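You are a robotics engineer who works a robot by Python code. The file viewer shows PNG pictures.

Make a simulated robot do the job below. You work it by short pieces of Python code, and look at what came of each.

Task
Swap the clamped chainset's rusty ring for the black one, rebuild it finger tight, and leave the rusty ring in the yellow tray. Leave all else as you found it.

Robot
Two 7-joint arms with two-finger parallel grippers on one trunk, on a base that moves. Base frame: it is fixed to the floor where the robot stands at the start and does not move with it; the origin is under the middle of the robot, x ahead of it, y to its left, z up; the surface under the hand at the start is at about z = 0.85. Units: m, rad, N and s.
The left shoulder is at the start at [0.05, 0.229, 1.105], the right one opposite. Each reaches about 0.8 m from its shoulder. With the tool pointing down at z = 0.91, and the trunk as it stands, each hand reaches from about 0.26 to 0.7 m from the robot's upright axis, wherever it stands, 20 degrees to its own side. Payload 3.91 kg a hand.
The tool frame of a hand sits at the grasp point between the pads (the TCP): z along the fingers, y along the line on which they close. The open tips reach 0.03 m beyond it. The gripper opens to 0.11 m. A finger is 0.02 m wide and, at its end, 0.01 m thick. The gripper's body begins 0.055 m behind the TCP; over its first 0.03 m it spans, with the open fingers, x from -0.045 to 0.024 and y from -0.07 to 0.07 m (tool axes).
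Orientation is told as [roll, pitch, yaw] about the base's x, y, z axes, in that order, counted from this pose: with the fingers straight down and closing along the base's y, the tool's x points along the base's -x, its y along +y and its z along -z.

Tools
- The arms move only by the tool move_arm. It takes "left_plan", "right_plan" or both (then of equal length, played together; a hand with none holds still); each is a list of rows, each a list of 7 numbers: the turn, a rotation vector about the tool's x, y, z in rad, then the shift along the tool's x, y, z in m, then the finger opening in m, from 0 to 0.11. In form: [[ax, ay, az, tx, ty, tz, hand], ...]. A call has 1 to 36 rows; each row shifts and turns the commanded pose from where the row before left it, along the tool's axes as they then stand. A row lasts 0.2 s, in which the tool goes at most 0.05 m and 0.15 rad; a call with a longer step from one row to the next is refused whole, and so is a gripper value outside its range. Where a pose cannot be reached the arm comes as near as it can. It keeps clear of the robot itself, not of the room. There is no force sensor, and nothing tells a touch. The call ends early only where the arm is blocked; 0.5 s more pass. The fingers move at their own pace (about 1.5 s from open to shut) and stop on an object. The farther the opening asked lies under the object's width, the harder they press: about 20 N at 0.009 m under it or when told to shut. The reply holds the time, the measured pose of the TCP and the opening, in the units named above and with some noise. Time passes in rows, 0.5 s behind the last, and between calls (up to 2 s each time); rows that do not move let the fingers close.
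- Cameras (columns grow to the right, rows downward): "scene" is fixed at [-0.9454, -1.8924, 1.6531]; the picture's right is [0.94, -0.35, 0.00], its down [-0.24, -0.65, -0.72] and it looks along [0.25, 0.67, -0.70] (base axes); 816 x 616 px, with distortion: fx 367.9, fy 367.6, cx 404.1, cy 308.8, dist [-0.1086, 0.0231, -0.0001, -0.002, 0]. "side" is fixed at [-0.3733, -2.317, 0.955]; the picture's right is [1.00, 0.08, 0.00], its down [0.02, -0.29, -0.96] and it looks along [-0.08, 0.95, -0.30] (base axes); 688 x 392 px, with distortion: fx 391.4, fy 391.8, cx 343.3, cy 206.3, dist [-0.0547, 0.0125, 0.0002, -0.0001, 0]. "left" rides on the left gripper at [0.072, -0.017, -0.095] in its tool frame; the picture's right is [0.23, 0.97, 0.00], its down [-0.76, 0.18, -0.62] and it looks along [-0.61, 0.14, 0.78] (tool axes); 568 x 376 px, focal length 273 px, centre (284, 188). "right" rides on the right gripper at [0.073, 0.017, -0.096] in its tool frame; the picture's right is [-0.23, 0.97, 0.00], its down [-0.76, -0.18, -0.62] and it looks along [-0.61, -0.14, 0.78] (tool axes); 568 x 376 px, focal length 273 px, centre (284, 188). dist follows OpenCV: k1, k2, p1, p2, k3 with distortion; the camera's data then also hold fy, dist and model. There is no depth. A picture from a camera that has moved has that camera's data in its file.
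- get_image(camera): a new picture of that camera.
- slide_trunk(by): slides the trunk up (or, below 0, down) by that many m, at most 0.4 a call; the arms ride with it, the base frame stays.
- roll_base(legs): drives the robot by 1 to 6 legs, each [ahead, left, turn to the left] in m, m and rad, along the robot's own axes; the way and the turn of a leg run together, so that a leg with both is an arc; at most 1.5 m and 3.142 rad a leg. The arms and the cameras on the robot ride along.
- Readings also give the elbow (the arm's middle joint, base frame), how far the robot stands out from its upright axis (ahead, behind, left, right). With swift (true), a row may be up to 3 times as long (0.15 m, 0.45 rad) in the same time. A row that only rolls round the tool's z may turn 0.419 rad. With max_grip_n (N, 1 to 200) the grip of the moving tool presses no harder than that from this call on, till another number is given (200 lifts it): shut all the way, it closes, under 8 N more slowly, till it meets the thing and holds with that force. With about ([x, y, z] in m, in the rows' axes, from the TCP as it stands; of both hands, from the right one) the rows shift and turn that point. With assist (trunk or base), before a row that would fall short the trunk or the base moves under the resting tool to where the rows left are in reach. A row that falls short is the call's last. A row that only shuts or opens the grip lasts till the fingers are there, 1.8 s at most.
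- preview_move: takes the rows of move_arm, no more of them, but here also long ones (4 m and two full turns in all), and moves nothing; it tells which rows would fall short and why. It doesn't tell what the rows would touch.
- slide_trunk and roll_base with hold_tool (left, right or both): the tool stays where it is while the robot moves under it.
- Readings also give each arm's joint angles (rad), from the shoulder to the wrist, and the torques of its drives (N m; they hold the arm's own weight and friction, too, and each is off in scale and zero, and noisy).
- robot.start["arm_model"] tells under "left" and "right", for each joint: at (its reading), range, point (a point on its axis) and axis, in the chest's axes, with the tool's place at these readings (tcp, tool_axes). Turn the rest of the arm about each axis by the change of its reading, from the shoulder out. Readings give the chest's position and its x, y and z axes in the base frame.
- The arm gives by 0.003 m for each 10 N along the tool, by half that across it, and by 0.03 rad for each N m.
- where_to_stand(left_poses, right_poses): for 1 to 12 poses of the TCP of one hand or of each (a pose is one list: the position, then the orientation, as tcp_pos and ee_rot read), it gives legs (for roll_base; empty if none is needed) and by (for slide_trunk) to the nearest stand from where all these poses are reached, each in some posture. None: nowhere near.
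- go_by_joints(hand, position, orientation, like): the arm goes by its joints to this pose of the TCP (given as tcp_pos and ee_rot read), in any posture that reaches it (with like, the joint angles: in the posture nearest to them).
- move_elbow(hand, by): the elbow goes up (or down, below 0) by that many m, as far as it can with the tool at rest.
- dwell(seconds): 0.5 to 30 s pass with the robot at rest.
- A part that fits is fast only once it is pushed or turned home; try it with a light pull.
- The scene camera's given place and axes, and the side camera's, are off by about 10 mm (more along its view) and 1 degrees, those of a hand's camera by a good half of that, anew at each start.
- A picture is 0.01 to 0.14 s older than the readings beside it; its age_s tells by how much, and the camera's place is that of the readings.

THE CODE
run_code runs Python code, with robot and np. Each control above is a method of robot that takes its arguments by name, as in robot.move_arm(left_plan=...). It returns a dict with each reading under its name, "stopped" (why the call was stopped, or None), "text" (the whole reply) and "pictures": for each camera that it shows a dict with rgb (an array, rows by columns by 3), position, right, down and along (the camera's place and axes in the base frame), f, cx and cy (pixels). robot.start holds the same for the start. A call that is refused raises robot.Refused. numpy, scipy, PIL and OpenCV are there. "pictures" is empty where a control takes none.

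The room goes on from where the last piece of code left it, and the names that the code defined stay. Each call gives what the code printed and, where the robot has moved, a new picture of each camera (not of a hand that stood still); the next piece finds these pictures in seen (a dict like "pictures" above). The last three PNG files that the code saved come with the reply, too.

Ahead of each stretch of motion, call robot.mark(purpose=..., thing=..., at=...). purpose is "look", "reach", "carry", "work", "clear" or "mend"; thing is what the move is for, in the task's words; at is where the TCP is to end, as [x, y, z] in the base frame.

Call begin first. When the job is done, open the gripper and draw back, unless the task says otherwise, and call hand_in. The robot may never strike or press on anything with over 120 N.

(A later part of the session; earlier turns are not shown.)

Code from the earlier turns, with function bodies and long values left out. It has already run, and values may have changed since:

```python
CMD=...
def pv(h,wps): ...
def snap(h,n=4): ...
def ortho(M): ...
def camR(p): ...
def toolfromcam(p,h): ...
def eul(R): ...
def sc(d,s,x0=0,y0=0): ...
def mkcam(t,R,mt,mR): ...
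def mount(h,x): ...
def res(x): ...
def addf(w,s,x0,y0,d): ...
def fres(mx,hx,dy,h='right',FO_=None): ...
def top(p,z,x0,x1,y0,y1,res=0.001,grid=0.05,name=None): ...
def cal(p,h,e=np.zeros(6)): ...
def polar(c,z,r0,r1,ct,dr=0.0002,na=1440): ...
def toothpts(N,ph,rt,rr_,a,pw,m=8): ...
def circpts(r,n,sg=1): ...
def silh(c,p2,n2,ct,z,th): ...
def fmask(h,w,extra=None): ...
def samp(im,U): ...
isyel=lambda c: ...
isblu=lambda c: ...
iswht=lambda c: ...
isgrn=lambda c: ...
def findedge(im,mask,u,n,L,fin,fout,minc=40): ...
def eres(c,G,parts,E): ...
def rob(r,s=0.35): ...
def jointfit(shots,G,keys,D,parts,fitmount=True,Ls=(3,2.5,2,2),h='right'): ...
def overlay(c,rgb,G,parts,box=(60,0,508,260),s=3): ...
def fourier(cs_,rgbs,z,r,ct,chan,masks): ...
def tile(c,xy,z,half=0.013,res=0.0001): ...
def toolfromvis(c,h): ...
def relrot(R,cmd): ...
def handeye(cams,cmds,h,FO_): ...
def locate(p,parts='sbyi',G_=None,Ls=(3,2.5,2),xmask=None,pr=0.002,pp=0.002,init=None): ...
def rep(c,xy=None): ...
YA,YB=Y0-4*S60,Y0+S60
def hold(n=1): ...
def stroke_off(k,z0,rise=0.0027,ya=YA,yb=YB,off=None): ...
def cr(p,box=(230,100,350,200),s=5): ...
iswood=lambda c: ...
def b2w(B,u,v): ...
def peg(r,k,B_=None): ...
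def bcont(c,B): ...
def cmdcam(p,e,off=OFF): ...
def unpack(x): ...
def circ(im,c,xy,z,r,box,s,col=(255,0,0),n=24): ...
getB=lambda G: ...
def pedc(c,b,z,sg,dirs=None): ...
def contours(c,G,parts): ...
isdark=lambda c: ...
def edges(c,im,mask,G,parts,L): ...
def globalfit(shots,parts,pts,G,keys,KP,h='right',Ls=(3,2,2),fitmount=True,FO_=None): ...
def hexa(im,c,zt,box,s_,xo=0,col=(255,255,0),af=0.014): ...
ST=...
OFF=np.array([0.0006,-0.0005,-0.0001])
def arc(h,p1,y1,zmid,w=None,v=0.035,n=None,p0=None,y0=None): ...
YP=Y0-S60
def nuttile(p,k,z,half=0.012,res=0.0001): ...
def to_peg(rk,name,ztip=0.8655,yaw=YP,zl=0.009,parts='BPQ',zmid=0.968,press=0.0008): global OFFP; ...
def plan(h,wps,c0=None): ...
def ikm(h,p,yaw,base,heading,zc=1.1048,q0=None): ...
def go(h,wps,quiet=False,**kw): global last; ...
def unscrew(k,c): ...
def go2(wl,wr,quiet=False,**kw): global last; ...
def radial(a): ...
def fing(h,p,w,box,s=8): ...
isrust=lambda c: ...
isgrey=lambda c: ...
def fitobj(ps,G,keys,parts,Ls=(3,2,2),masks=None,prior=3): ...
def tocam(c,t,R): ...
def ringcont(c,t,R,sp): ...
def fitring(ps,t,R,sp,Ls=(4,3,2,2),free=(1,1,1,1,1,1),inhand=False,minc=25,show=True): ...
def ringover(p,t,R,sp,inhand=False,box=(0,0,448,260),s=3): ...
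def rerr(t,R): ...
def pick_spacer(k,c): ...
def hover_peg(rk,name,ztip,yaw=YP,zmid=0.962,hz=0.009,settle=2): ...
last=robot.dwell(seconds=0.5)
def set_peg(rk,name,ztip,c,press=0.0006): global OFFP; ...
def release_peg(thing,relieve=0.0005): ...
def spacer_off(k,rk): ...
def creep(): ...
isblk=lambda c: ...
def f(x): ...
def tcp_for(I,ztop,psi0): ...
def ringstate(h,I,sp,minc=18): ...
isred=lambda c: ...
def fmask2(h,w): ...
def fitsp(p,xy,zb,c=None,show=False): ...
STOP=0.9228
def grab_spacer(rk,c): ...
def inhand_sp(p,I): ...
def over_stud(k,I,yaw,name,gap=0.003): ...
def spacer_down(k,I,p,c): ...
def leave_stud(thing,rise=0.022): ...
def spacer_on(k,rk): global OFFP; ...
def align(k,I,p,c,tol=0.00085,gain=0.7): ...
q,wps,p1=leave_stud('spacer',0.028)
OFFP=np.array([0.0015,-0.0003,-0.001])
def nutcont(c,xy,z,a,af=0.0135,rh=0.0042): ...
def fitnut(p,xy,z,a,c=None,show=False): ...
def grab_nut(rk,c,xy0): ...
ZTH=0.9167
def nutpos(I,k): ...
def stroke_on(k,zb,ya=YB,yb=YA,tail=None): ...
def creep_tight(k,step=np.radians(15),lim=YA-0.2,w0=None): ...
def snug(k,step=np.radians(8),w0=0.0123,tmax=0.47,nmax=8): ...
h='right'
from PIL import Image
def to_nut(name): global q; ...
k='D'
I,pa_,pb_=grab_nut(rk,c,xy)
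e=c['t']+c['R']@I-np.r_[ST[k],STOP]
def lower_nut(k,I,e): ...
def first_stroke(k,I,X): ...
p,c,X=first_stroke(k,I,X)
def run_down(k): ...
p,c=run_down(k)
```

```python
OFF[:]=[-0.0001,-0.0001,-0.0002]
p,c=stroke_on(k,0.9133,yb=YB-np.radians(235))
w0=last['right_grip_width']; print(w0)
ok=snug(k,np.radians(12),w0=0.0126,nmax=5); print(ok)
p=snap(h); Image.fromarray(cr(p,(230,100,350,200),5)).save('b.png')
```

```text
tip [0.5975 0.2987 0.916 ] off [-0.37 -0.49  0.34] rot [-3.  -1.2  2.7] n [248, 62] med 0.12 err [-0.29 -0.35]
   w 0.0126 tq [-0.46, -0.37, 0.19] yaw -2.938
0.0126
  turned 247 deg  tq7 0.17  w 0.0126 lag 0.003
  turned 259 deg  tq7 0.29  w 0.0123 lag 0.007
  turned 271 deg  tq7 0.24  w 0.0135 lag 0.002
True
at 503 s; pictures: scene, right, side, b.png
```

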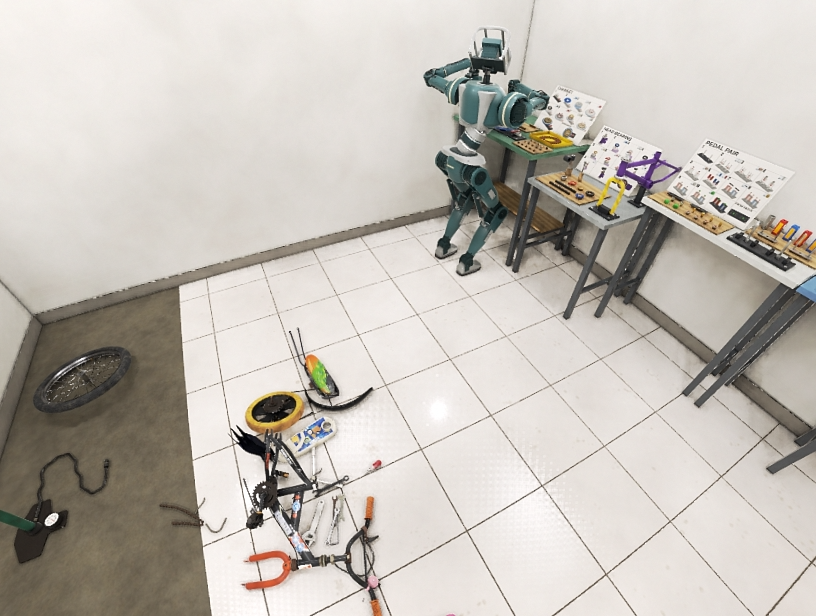

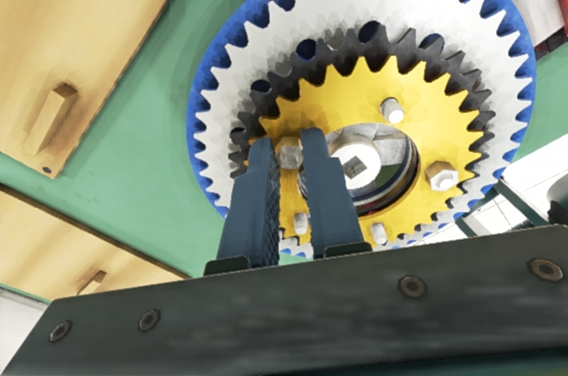

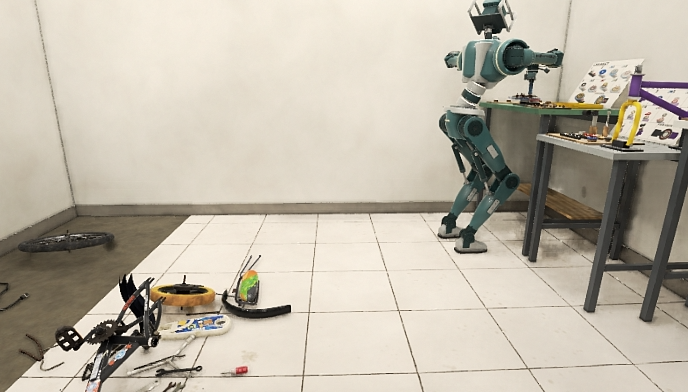

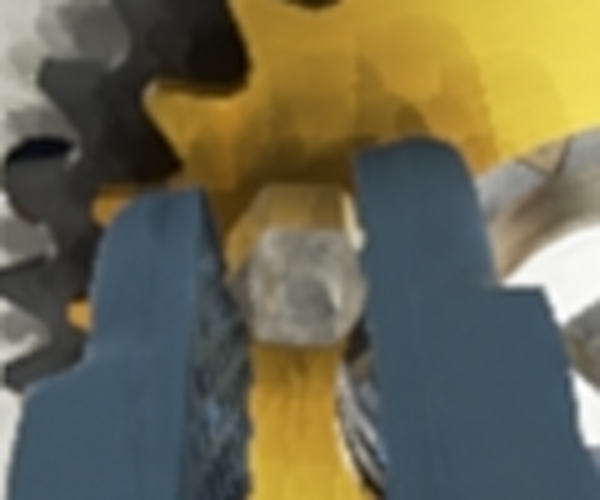

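```python
OFFP[:]=[0.0019,-0.0007,-0.001]
rk,xy,p,c=to_nut('nut B')
xy1,a,n,x=fitnut(p,xy,0.8717,YP,show=True); print(xy1,xy,a-YP,n,x)
Image.fromarray(p['dbg']).save('a.png'); Image.fromarray(cr(q,(230,100,350,200),5)).save('b.png')
```

```text
tip [ 0.5858 -0.1075  0.8666] off [ 1.61 -0.23 -0.37] rot [ 3.5 -2.5  2.5] n [51, 27, 14] med 0.23 err [-0.3   0.42]
[ 0.5869 -0.1086] [ 0.5861 -0.1079] -0.001232738992782867 48 [ 0.7916 -0.7195 -0.0247  0.1635 -0.0053]
at 510 s; pictures: scene, right, side, a.png, b.png
```

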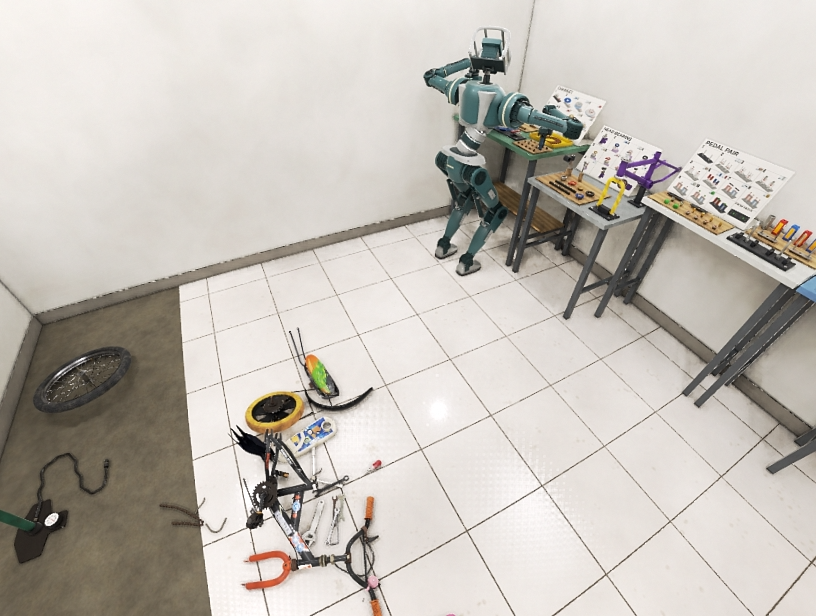

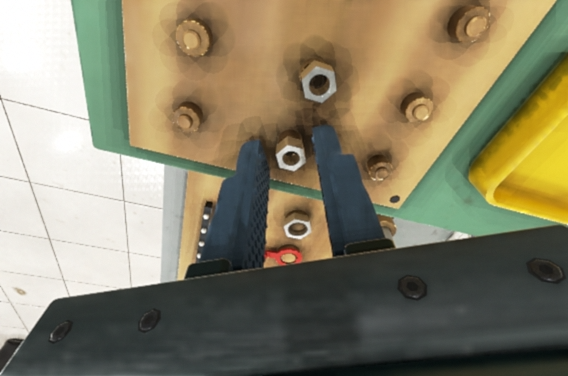

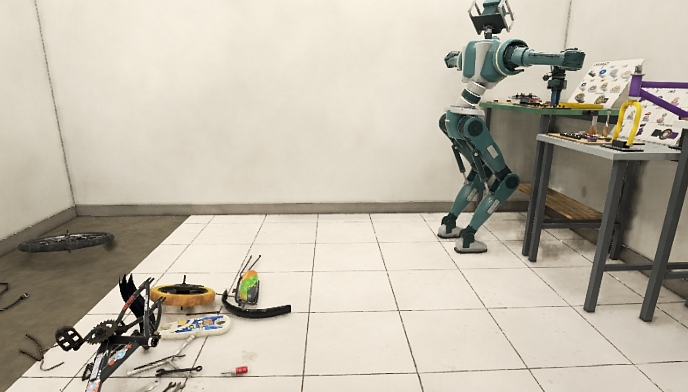

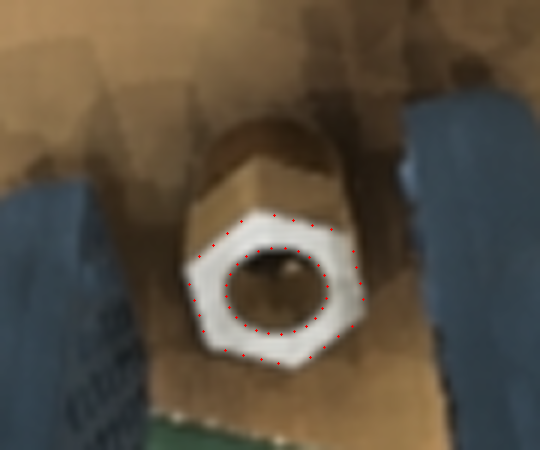

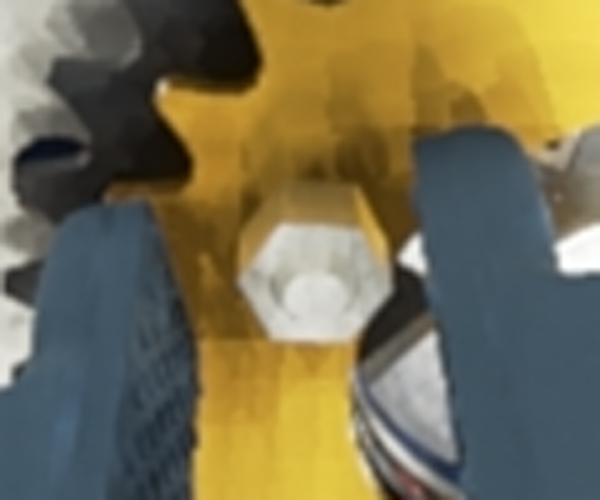

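```python
k='B'
I,pa_,pb_=grab_nut(rk,c,xy)
OFF[:]=[-0.0005,0.0005,0.0004]
p,c=over_stud(k,I,YB,'nut'); rep(c)
e=c['t']+c['R']@I-np.r_[ST[k],STOP]; print('err',(e*1000).round(2))
Image.fromarray(pb_['dbg']).save('a.png'); Image.fromarray(cr(p,(230,100,350,200),5)).save('b.png')
```

```text
before close [-1.09  1.14  0.58] hex -0.001 48 [ 0.79 -0.72 -0.02  0.16 -0.01]
in hand [-0.05  0.71 31.56] [ 0.23 -0.24 31.56] 33 0.0122
tip [0.5152 0.2889 0.9269] off [-1.2  -0.11 -0.03] rot [-1.1 -0.8  2. ] n [216, 47] med 0.10
err [-0.7  -0.64  2.56]
at 516 s; pictures: scene, right, side, a.png, b.png
```

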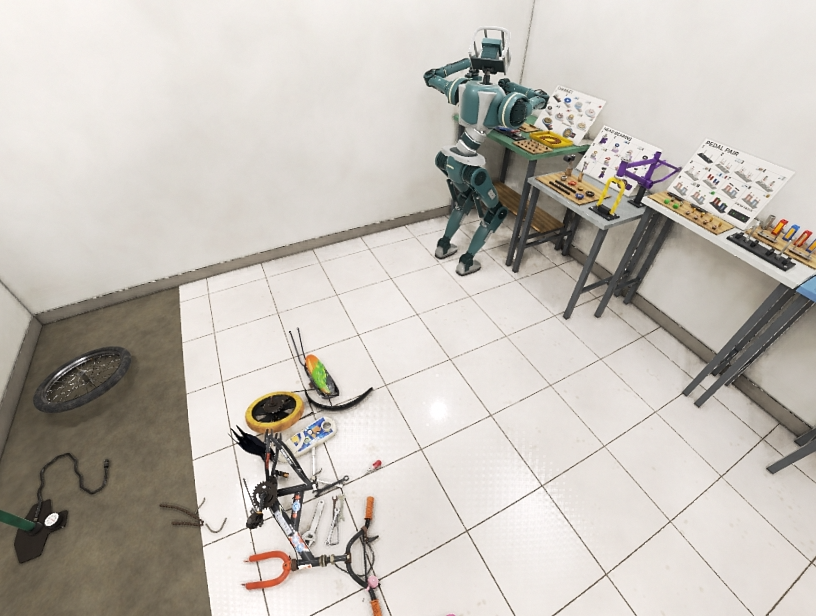

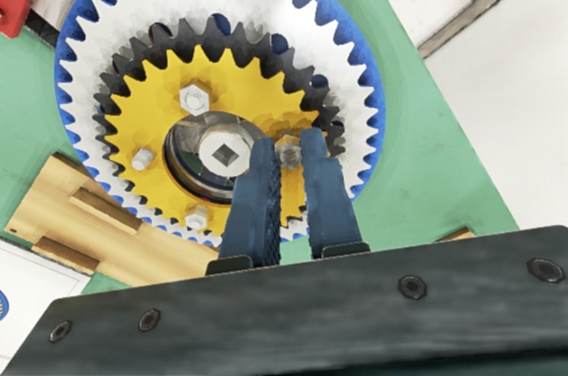

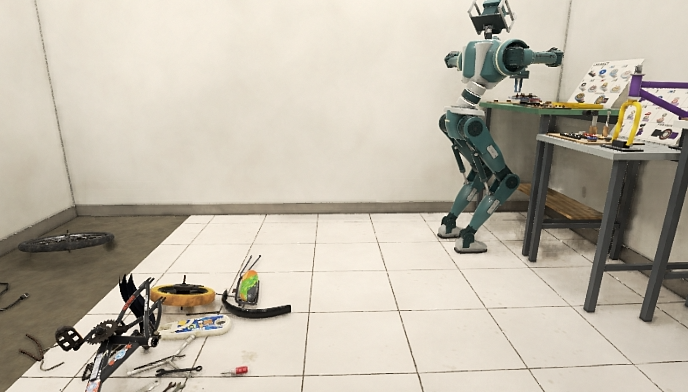

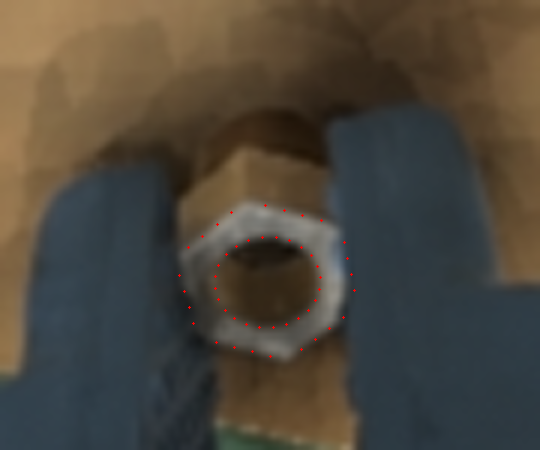

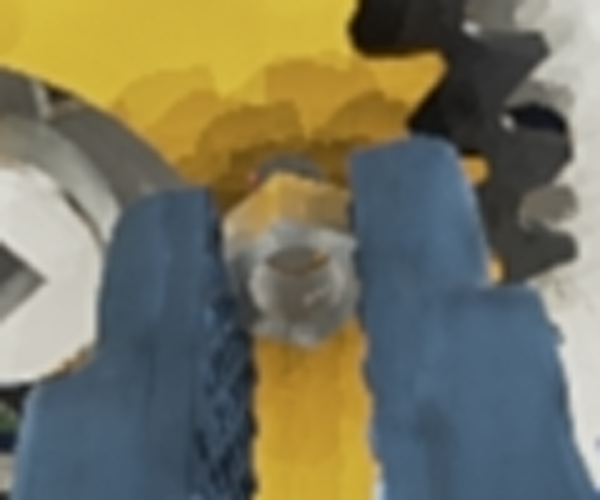

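```python
p,c,X=lower_nut(k,I,e)
Image.fromarray(cr(p,(230,100,350,200),5)).save('a.png')
if X[2]<STOP-0.002:
    OFF[:]=[-0.0003,0.0001,0.0002]
    p,c,X=first_stroke(k,I,X)
    Image.fromarray(cr(p,(230,100,350,200),5)).save('b.png')
```

```text
nut xy err [-0.6  -0.63] bottom 0.9231 off [-1.49 -0.49  4.28] rot [ 2.1 -2.3  0.7] w 0.0121 tq [-0.3, -0.09, -0.01]
at 517 s; pictures: scene, side, a.png
```

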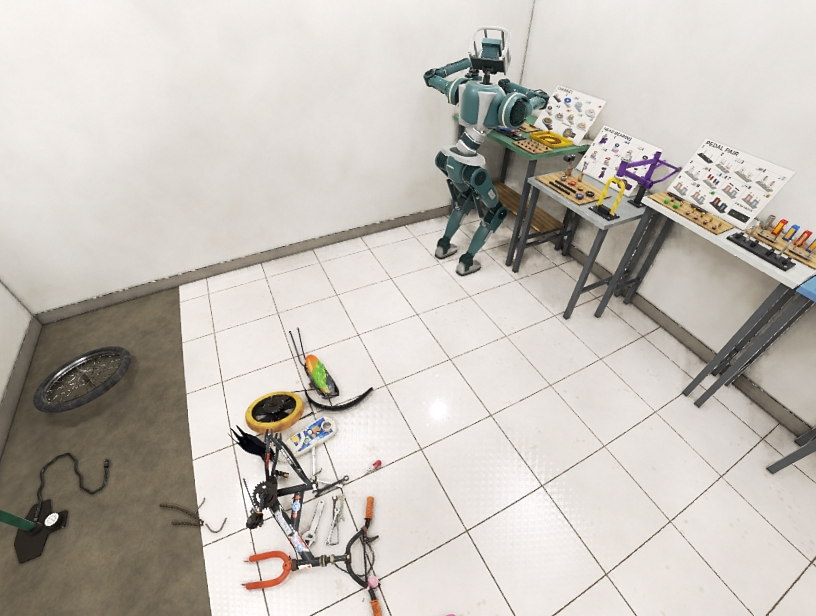

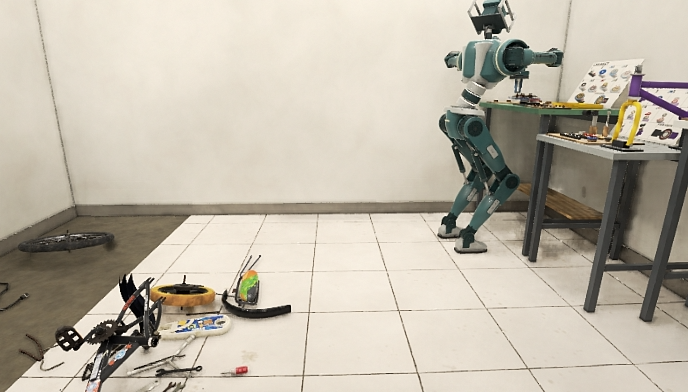

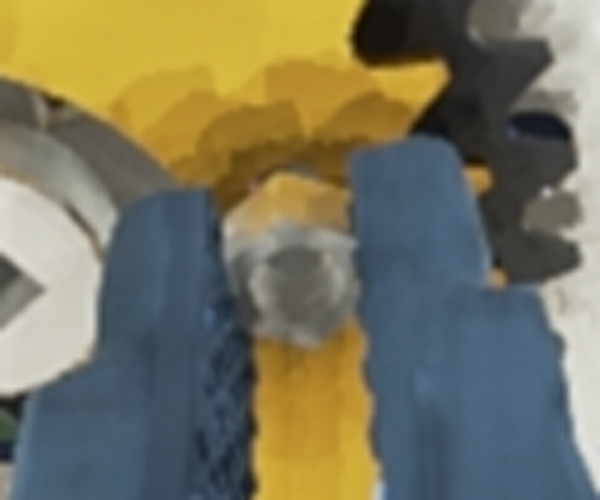

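```python
robot.mark(purpose="mend",thing="nut centred on its stud",at=[*ST[k],0.951])
p0=CMD[h]['p'].copy()
go(h,[dict(p=p0+[0.0003,0.0003,0.003],n=1),dict(p=p0+[0.0009,0.0009,0.003],n=1),hold(1)],quiet=True)
p,c,X=nutpos(I,k)
Image.fromarray(cr(p,(230,100,350,200),5)).save('a.png')
```

```text
nut xy err [0.84 0.32] bottom 0.9212 off [-0.97 -0.44 -0.56] rot [ 0.  -0.2  0.6] w 0.0121 tq [-0.05, 0.12, -0.02]
at 518 s; pictures: scene, side, a.png
```

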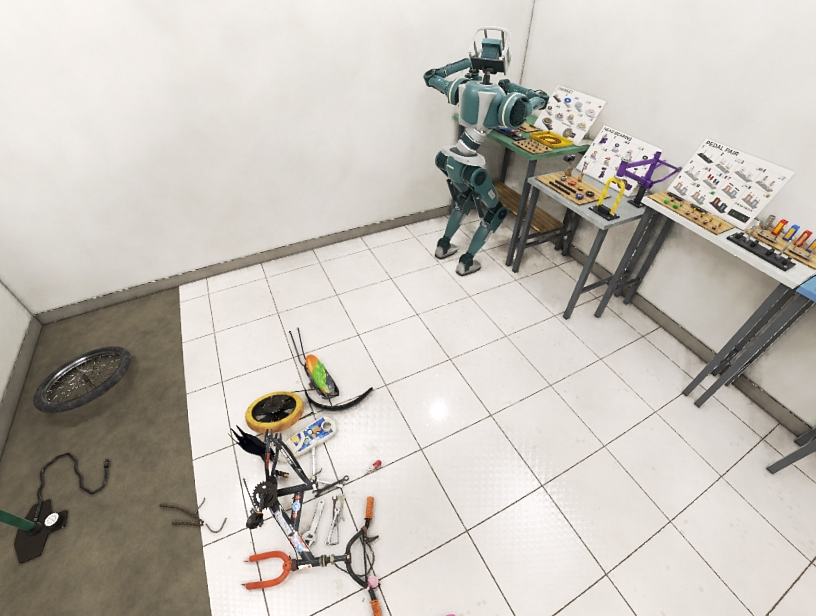

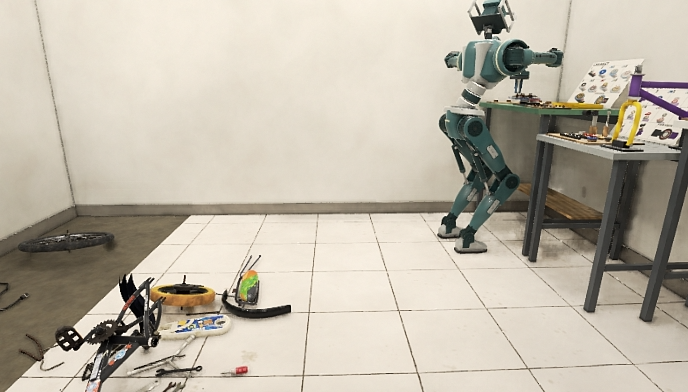

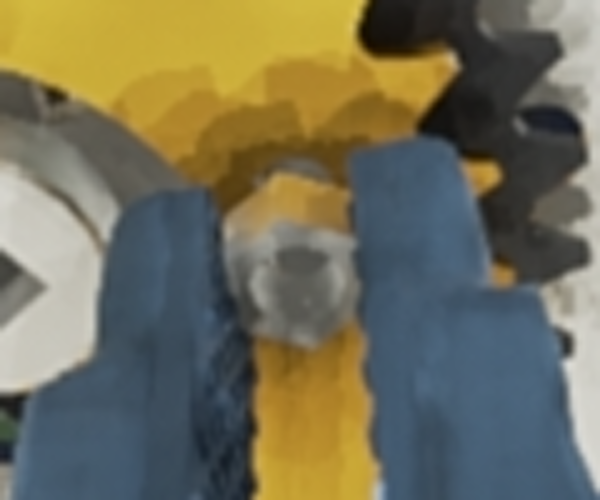

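```python
def first_stroke(k,I,X,g=0.0):
    robot.mark(purpose="work",thing="nut, screwed onto its stud",at=[*ST[k],0.945])
    go(h,[dict(p=CMD[h]['p']-np.r_[g*(X[:2]-ST[k]),X[2]-ZTH+0.0012],v=0.002),hold(1)],quiet=True)
    p,c,X=nutpos(I,k); assert X[2]<0.9188,X
    z=CMD[h]['p'][2]
    go(h,[dict(yaw=YB-0.25,n=1),dict(yaw=YA,p=np.r_[ST[k]-OFF[:2],z-0.0005]),hold(1)],quiet=True)
    return nutpos(I,k)
OFF[:]=[-0.0005,-0.0002,0.0002]
p,c,X=first_stroke(k,I,X,0.5)
Image.fromarray(cr(p,(230,100,350,200),5)).save('b.png')
```

```text
nut xy err [0.62 0.85] bottom 0.9171 off [-0.8   0.25  1.05] rot [ 0.2 -0.7  0.9] w 0.0121 tq [-0.06, 0.24, 0.01]
  nut xy err [-0.24  0.68] bottom 0.9162 off [-0.78  0.57  0.62] rot [ 3.1  0.5 -0.8] w 0.0121 tq [-0.15, 0.42, 0.09]
at 522 s; pictures: scene, right, side, b.png
```

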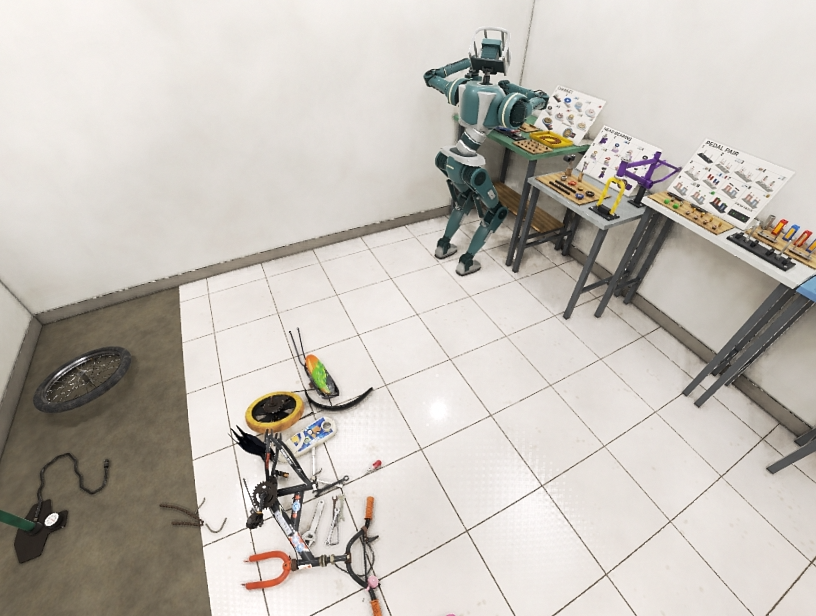

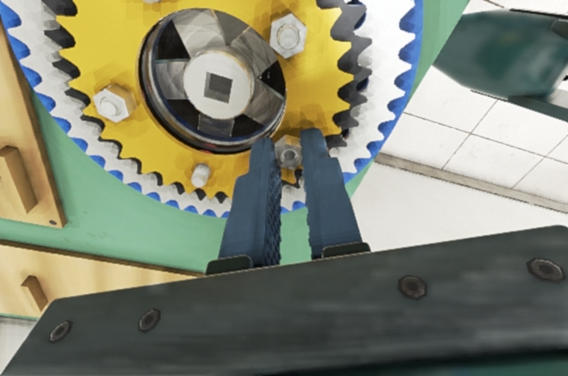

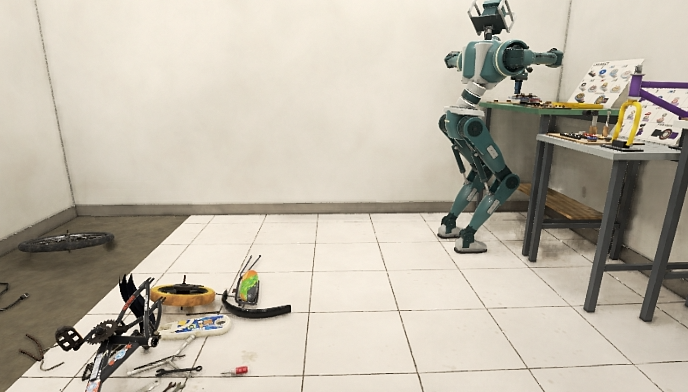

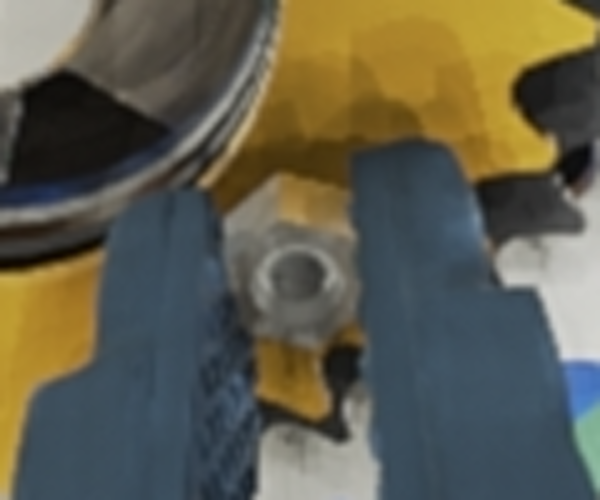

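```python
OFF[:]=[-0.0005,0.0001,0.0]
p,c=run_down(k)
Image.fromarray(cr(p,(230,100,350,200),5)).save('a.png')
w0=last['right_grip_width']
assert w0<0.0131 and abs(last['right_joint torques'][6])<0.2
p,c=stroke_on(k,0.9133,yb=YB-np.radians(235))
ok=snug(k,np.radians(12),w0=max(w0,0.0125),nmax=5); print(ok)
p=snap(h); Image.fromarray(cr(p,(230,100,350,200),5)).save('b.png')
```

```text
tip [0.5166 0.2888 0.9171] off [ 0.27 -0.5  -0.66] rot [-1.4 -4.1  4.3] n [168, 36] med 0.09 err [ 0.74 -0.56]
   w 0.0121 tq [0.3, -0.52, 0.05] yaw 2.212
tip [0.5166 0.2888 0.9171] off [ 0.28 -0.57 -0.12] rot [-2.8 -4.   5.4] n [174, 35] med 0.09 err [ 0.76 -0.63]
   w 0.0121 tq [0.28, -0.48, -0.01] yaw 2.209
tip [0.5164 0.289  0.9162] off [ 0.1  -0.3  -0.18] rot [-3.6 -2.5 -1.8] n [170, 35] med 0.09 err [ 0.58 -0.36]
   w 0.0121 tq [0.37, -0.24, 0.06] yaw 2.209
tip [0.5169 0.2896 0.9154] off [ 0.53  0.21 -0.23] rot [-0.4 -3.8  1.7] n [165, 41] med 0.12 err [1.01 0.15]
   w 0.0121 tq [-0.06, -0.14, 0.11] yaw -2.937
  turned 247 deg  tq7 0.19  w 0.0121 lag 0.010
  turned 259 deg  tq7 0.27  w 0.0121 lag 0.004
  turned 271 deg  tq7 0.29  w 0.0126 lag 0.012
  turned 283 deg  tq7 0.24  w 0.0137 lag 0.003
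True
at 552 s; pictures: scene, right, side, a.png, b.png
```

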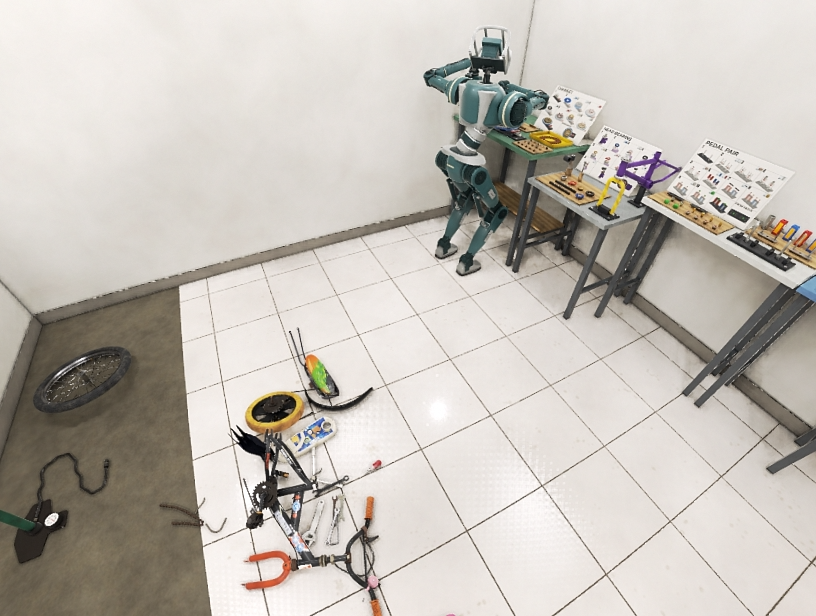

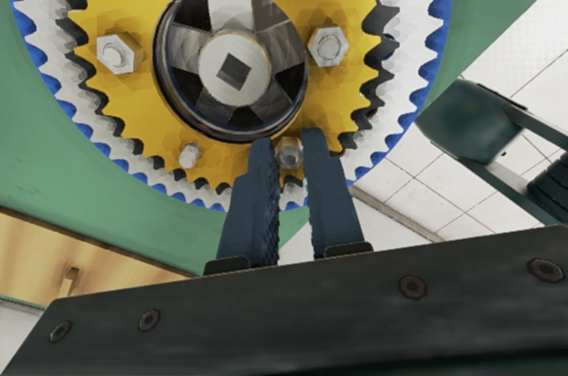

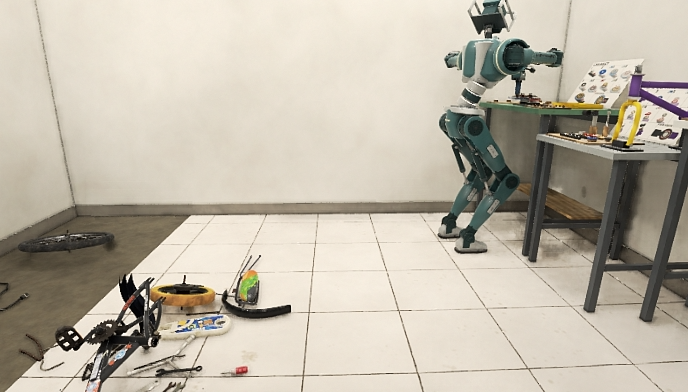

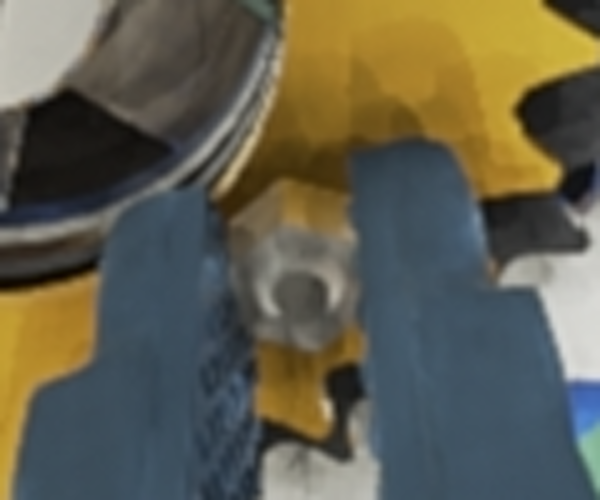

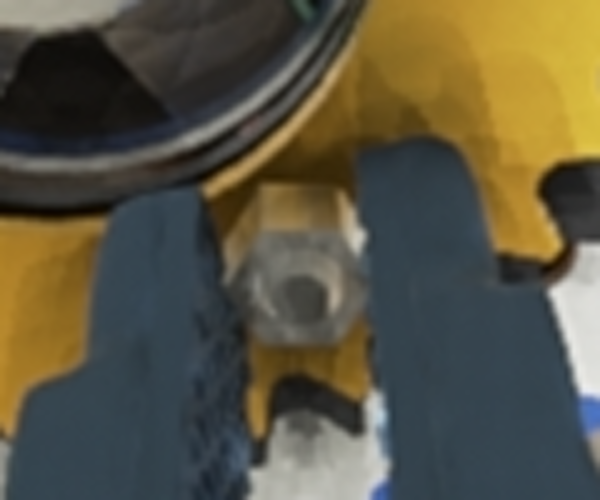

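```python
OFFP[:]=[0.0019,-0.0007,-0.0009]
rk,xy,p,c=to_nut('nut E')
xy1,a,n,x=fitnut(p,xy,0.8717,YP,show=True); print(xy1,xy,a-YP,n,x)
Image.fromarray(p['dbg']).save('a.png'); Image.fromarray(cr(q,(230,100,350,200),5)).save('b.png')
```

```text
tip [0.573  0.001  0.8659] off [ 1.34  0.   -0.93] rot [ 2.9 -0.3  0.1] n [71, 35, 21] med 0.19 err [-0.56  0.75]
[ 0.5744 -0.0006] [0.5735 0.0002] 0.003344004964819791 48 [ 0.9314 -0.8618  0.0669  0.0449  0.0021]
at 558 s; pictures: scene, right, side, a.png, b.png
```

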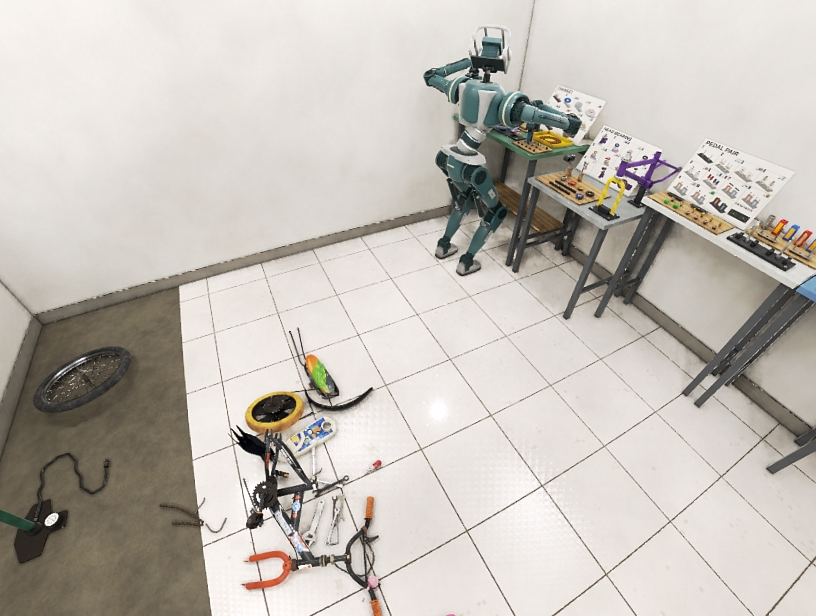

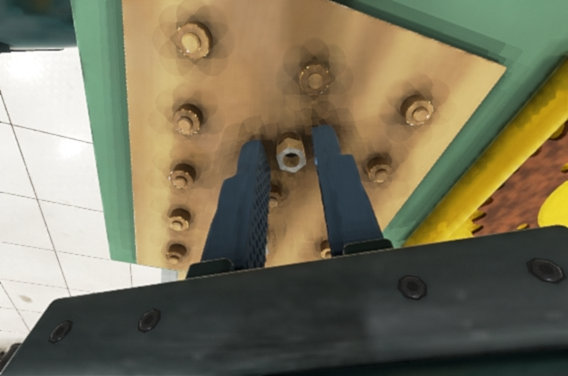

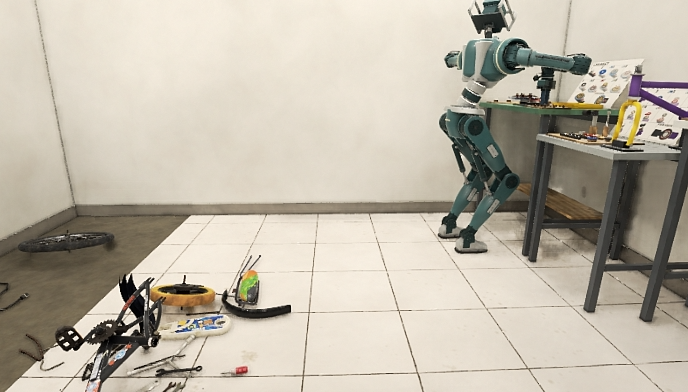

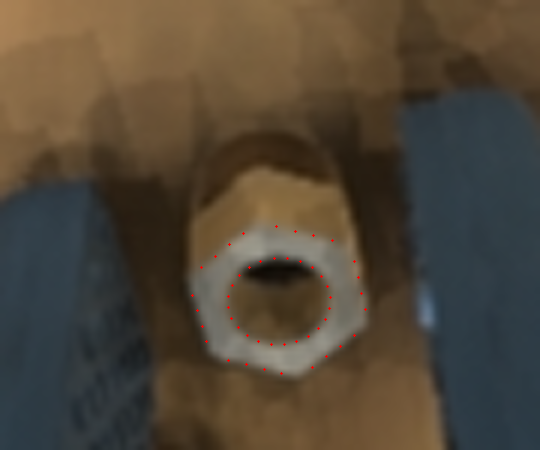

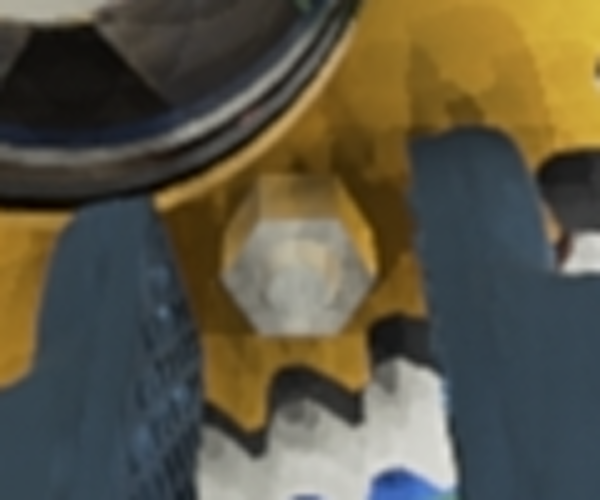

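```python
k='E'
I,pa_,pb_=grab_nut(rk,c,xy)
BIAS=np.array([0.0003,0.00035,0])
OFF[:]=np.array([-0.0009,0.0002,0.0004])-BIAS
p,c=over_stud(k,I,YB,'nut'); rep(c)
e=c['t']+c['R']@I-np.r_[ST[k],STOP]-BIAS; print('err',(e*1000).round(2))
Image.fromarray(pb_['dbg']).save('a.png'); Image.fromarray(cr(p,(230,100,350,200),5)).save('b.png')
```

```text
before close [-1.49  1.61 -0.08] hex 0.003 48 [ 0.93 -0.86  0.07  0.04  0.  ]
in hand [ 0.24  0.04 31.98] [ 0.45 -0.3  31.97] 16 0.0123
tip [0.5887 0.2489 0.928 ] off [-0.49 -0.56  0.64] rot [ 0.6  3.1 -4. ] n [195, 57] med 0.10
err [ 0.42 -0.74  3.22]
at 564 s; pictures: scene, right, side, a.png, b.png
```

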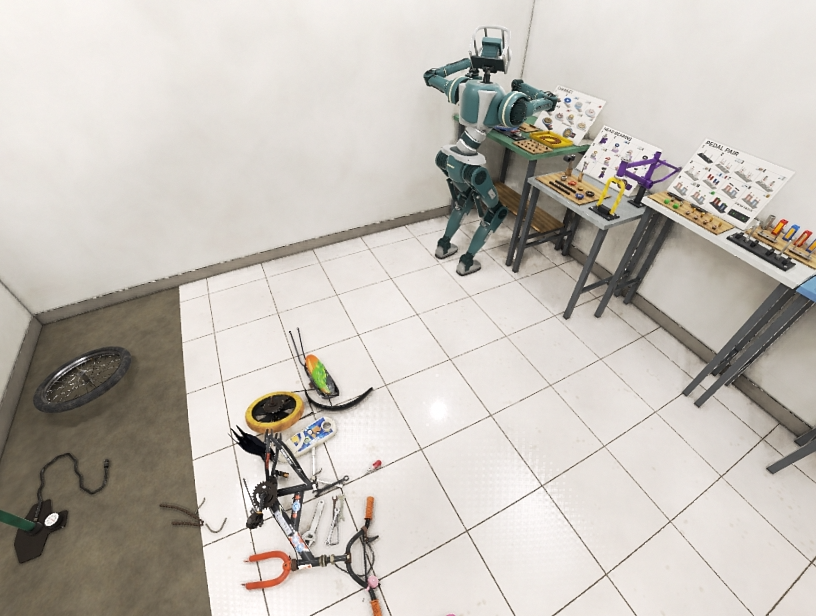

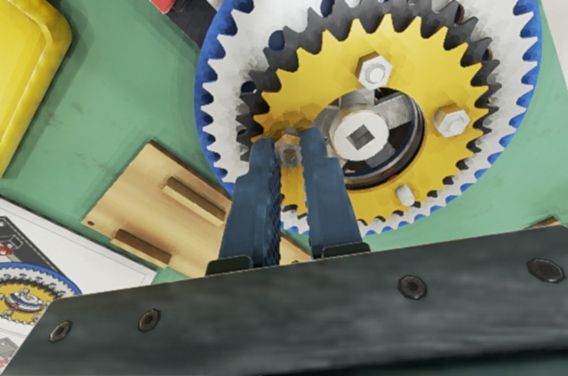

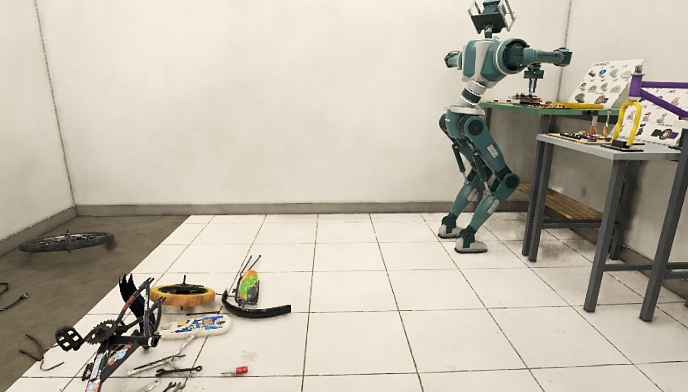

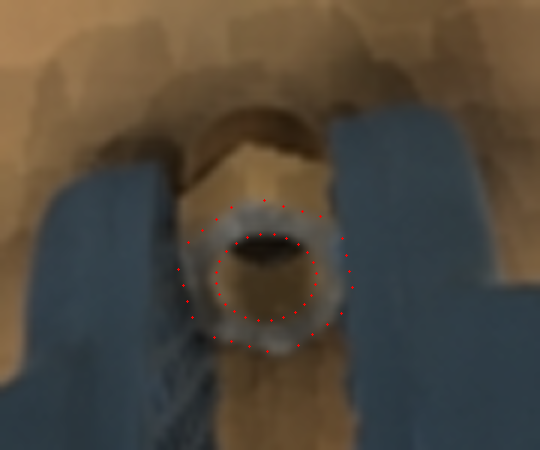

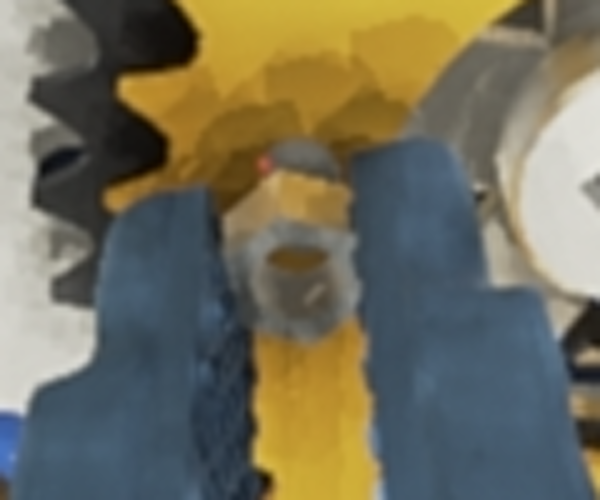

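```python
def lower_nut(k,I,e,g=0.85):
    p0=CMD[h]['p'].copy(); d=np.r_[-g*e[:2],0]
    go(h,[dict(p=p0+d-[0,0,max(0.0005,e[2]-0.002)],n=1),dict(p=p0+d-[0,0,e[2]+0.003],v=0.0017),hold(1)],quiet=True)
    return nutpos(I,k)
p,c,X=lower_nut(k,I,e)
Image.fromarray(cr(p,(230,100,350,200),5)).save('a.png')
if X[2]<STOP-0.0012:
    OFF[:]=[-0.0003,0.0001,0.0002]
    p,c,X=first_stroke(k,I,X)
    Image.fromarray(cr(p,(230,100,350,200),5)).save('b.png')
```

```text
nut xy err [0.35 0.56] bottom 0.9194 off [-0.47 -0.21  0.18] rot [ 0.8  3.  -5.1] w 0.0122 tq [-0.08, -0.08, 0.0]
  nut xy err [0.24 0.63] bottom 0.9173 off [-0.58 -0.14  2.04] rot [ 0.5  3.9 -4.2] w 0.0122 tq [-0.32, 0.08, -0.04]
  nut xy err [-0.43  0.52] bottom 0.9161 off [-0.97  0.96  1.3 ] rot [6.1 1.  0.3] w 0.0122 tq [-0.48, 0.36, 0.11]
at 569 s; pictures: scene, right, side, a.png, b.png
```

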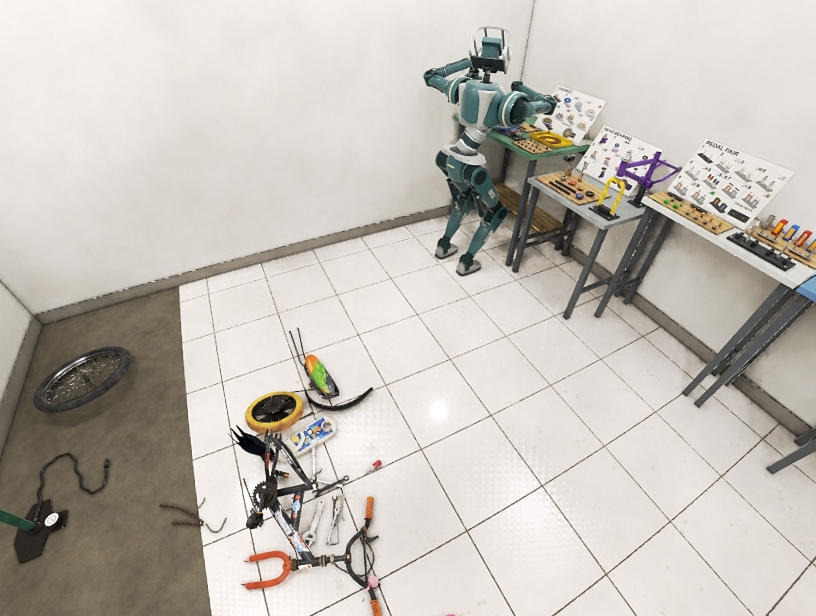

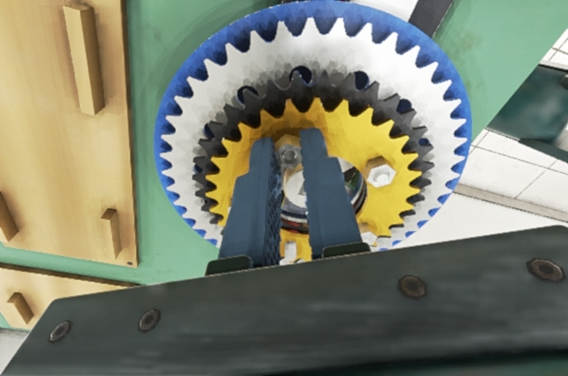

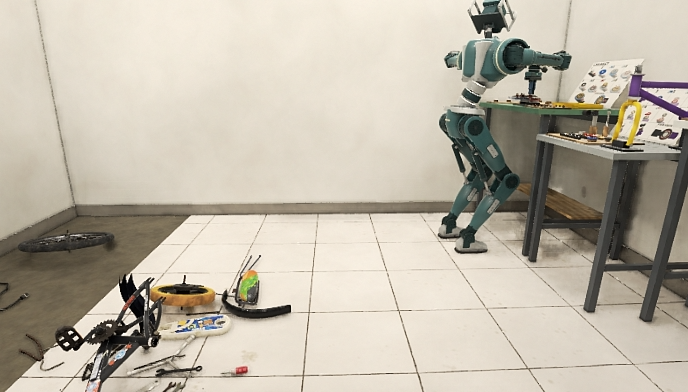

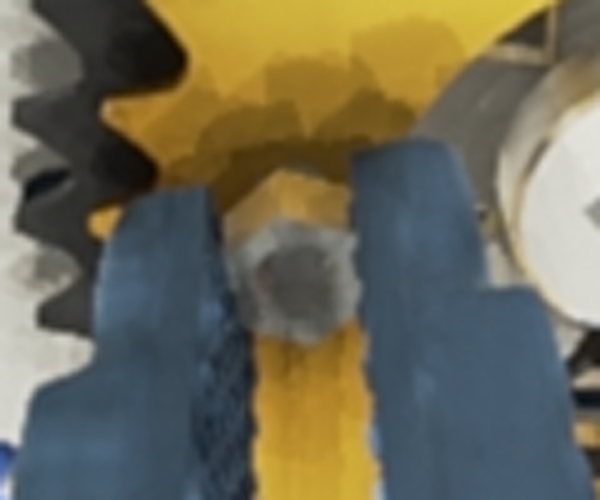

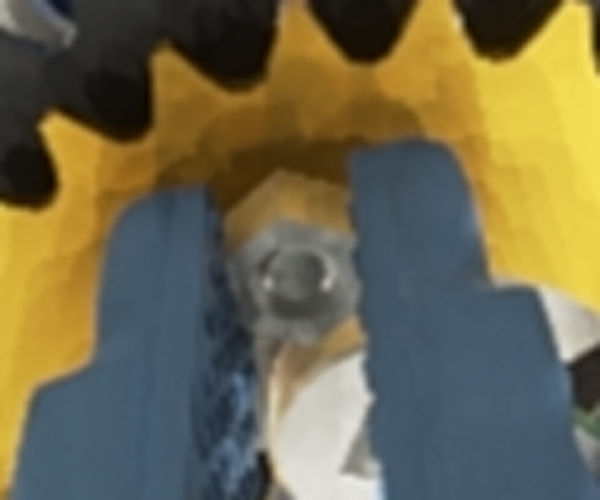

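```python
OFF[:]=[-0.0003,0.0001,0.0]
p,c=run_down(k)
Image.fromarray(cr(p,(230,100,350,200),5)).save('a.png')
w0=last['right_grip_width']
assert w0<0.0131 and abs(last['right_joint torques'][6])<0.2
p,c=stroke_on(k,0.9133,yb=YB-np.radians(238))
ok=snug(k,np.radians(12),w0=w0+0.0001,nmax=5); print(ok)
p=snap(h); Image.fromarray(cr(p,(230,100,350,200),5)).save('b.png')
```

```text
tip [0.588  0.2487 0.9174] off [-0.16 -0.18 -0.34] rot [1.5 1.3 8.8] n [252, 62] med 0.10 err [ 0.14 -0.32]
   w 0.0122 tq [-0.44, 0.34, 0.1] yaw 2.213
tip [0.5879 0.2488 0.9163] off [-0.27 -0.02 -0.89] rot [3.1 1.8 1.5] n [252, 62] med 0.11 err [ 0.04 -0.16]
   w 0.0122 tq [-0.52, 0.33, 0.1] yaw 2.211
tip [0.5882 0.2483 0.9165] off [ 0.08 -0.49 -0.12] rot [-2.2 -1.6 -2.4] n [251, 62] med 0.10 err [ 0.39 -0.63]
   w 0.0122 tq [-0.05, 0.06, 0.08] yaw 2.206
tip [0.5884 0.249  0.9149] off [ 0.24  0.21 -0.81] rot [-2.   1.   1.7] n [260, 58] med 0.13 err [0.55 0.07]
   w 0.0122 tq [-0.05, -0.02, -0.01] yaw -2.988
  turned 250 deg  tq7 0.15  w 0.0122 lag 0.004
  turned 262 deg  tq7 0.19  w 0.0122 lag 0.007
  turned 274 deg  tq7 0.25  w 0.0130 lag 0.005
True
at 599 s; pictures: scene, right, side, a.png, b.png
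```

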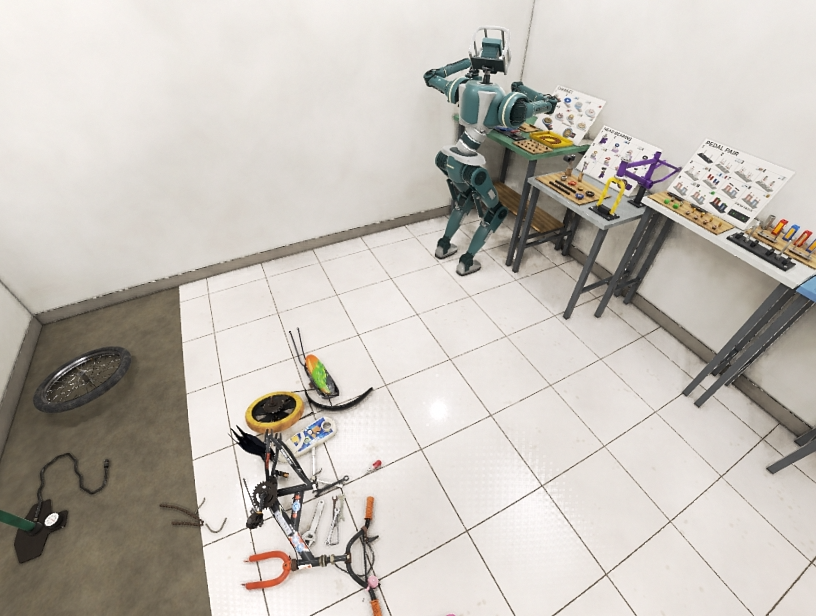

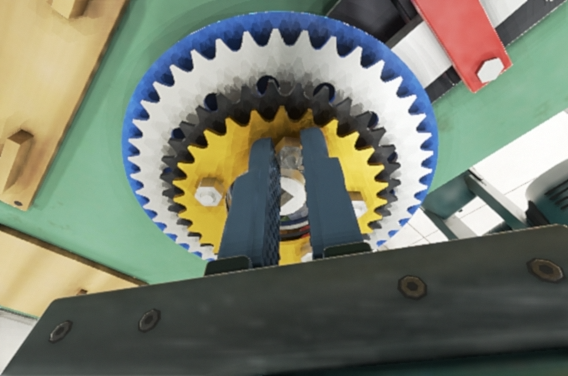

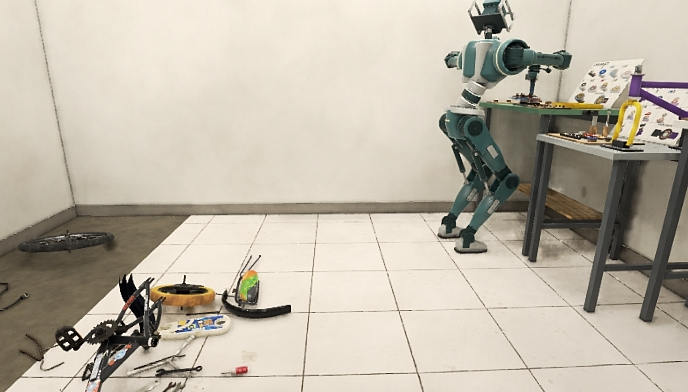

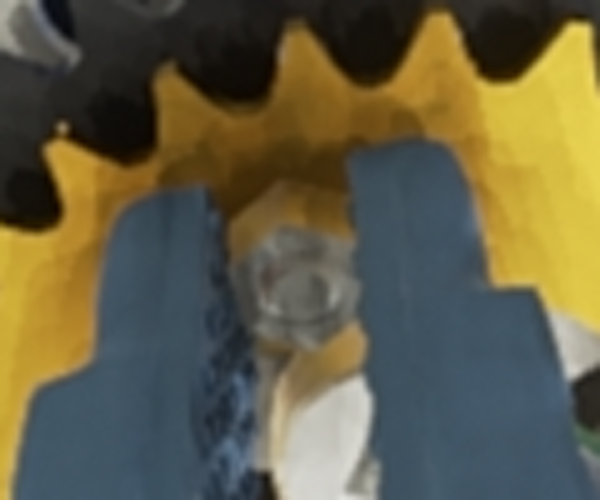

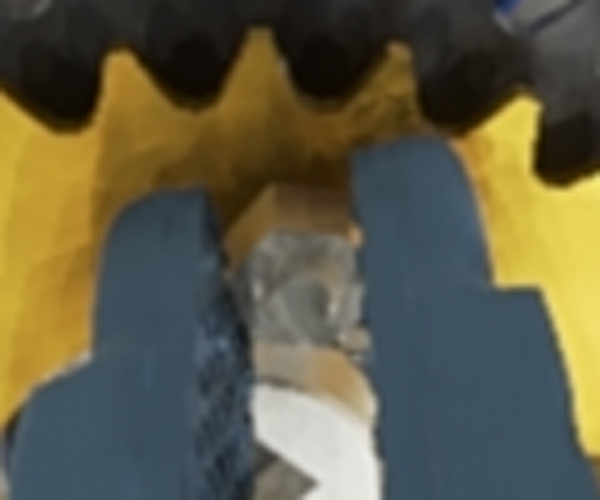

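```python
OFFP[:]=[0.0014,-0.0001,-0.0008]
rk,xy,p,c=to_nut('nut C')
xy1,a,n,x=fitnut(p,xy,0.8717,YP,show=True); print(xy1,xy,a-YP,n,x)
Image.fromarray(p['dbg']).save('a.png'); Image.fromarray(cr(q,(230,100,350,200),5)).save('b.png')
```

```text
tip [ 0.5828 -0.0734  0.8659] off [ 1.98 -1.79 -1.  ] rot [2.8 0.8 1.1] n [59, 31, 19] med 0.17 err [ 0.57 -1.71]
[ 0.5829 -0.0721] [ 0.5822 -0.0717] -0.014057549002970737 48 [ 0.7121 -0.4154 -0.2812  0.1475  0.0023]
at 607 s; pictures: scene, right, side, a.png, b.png
```

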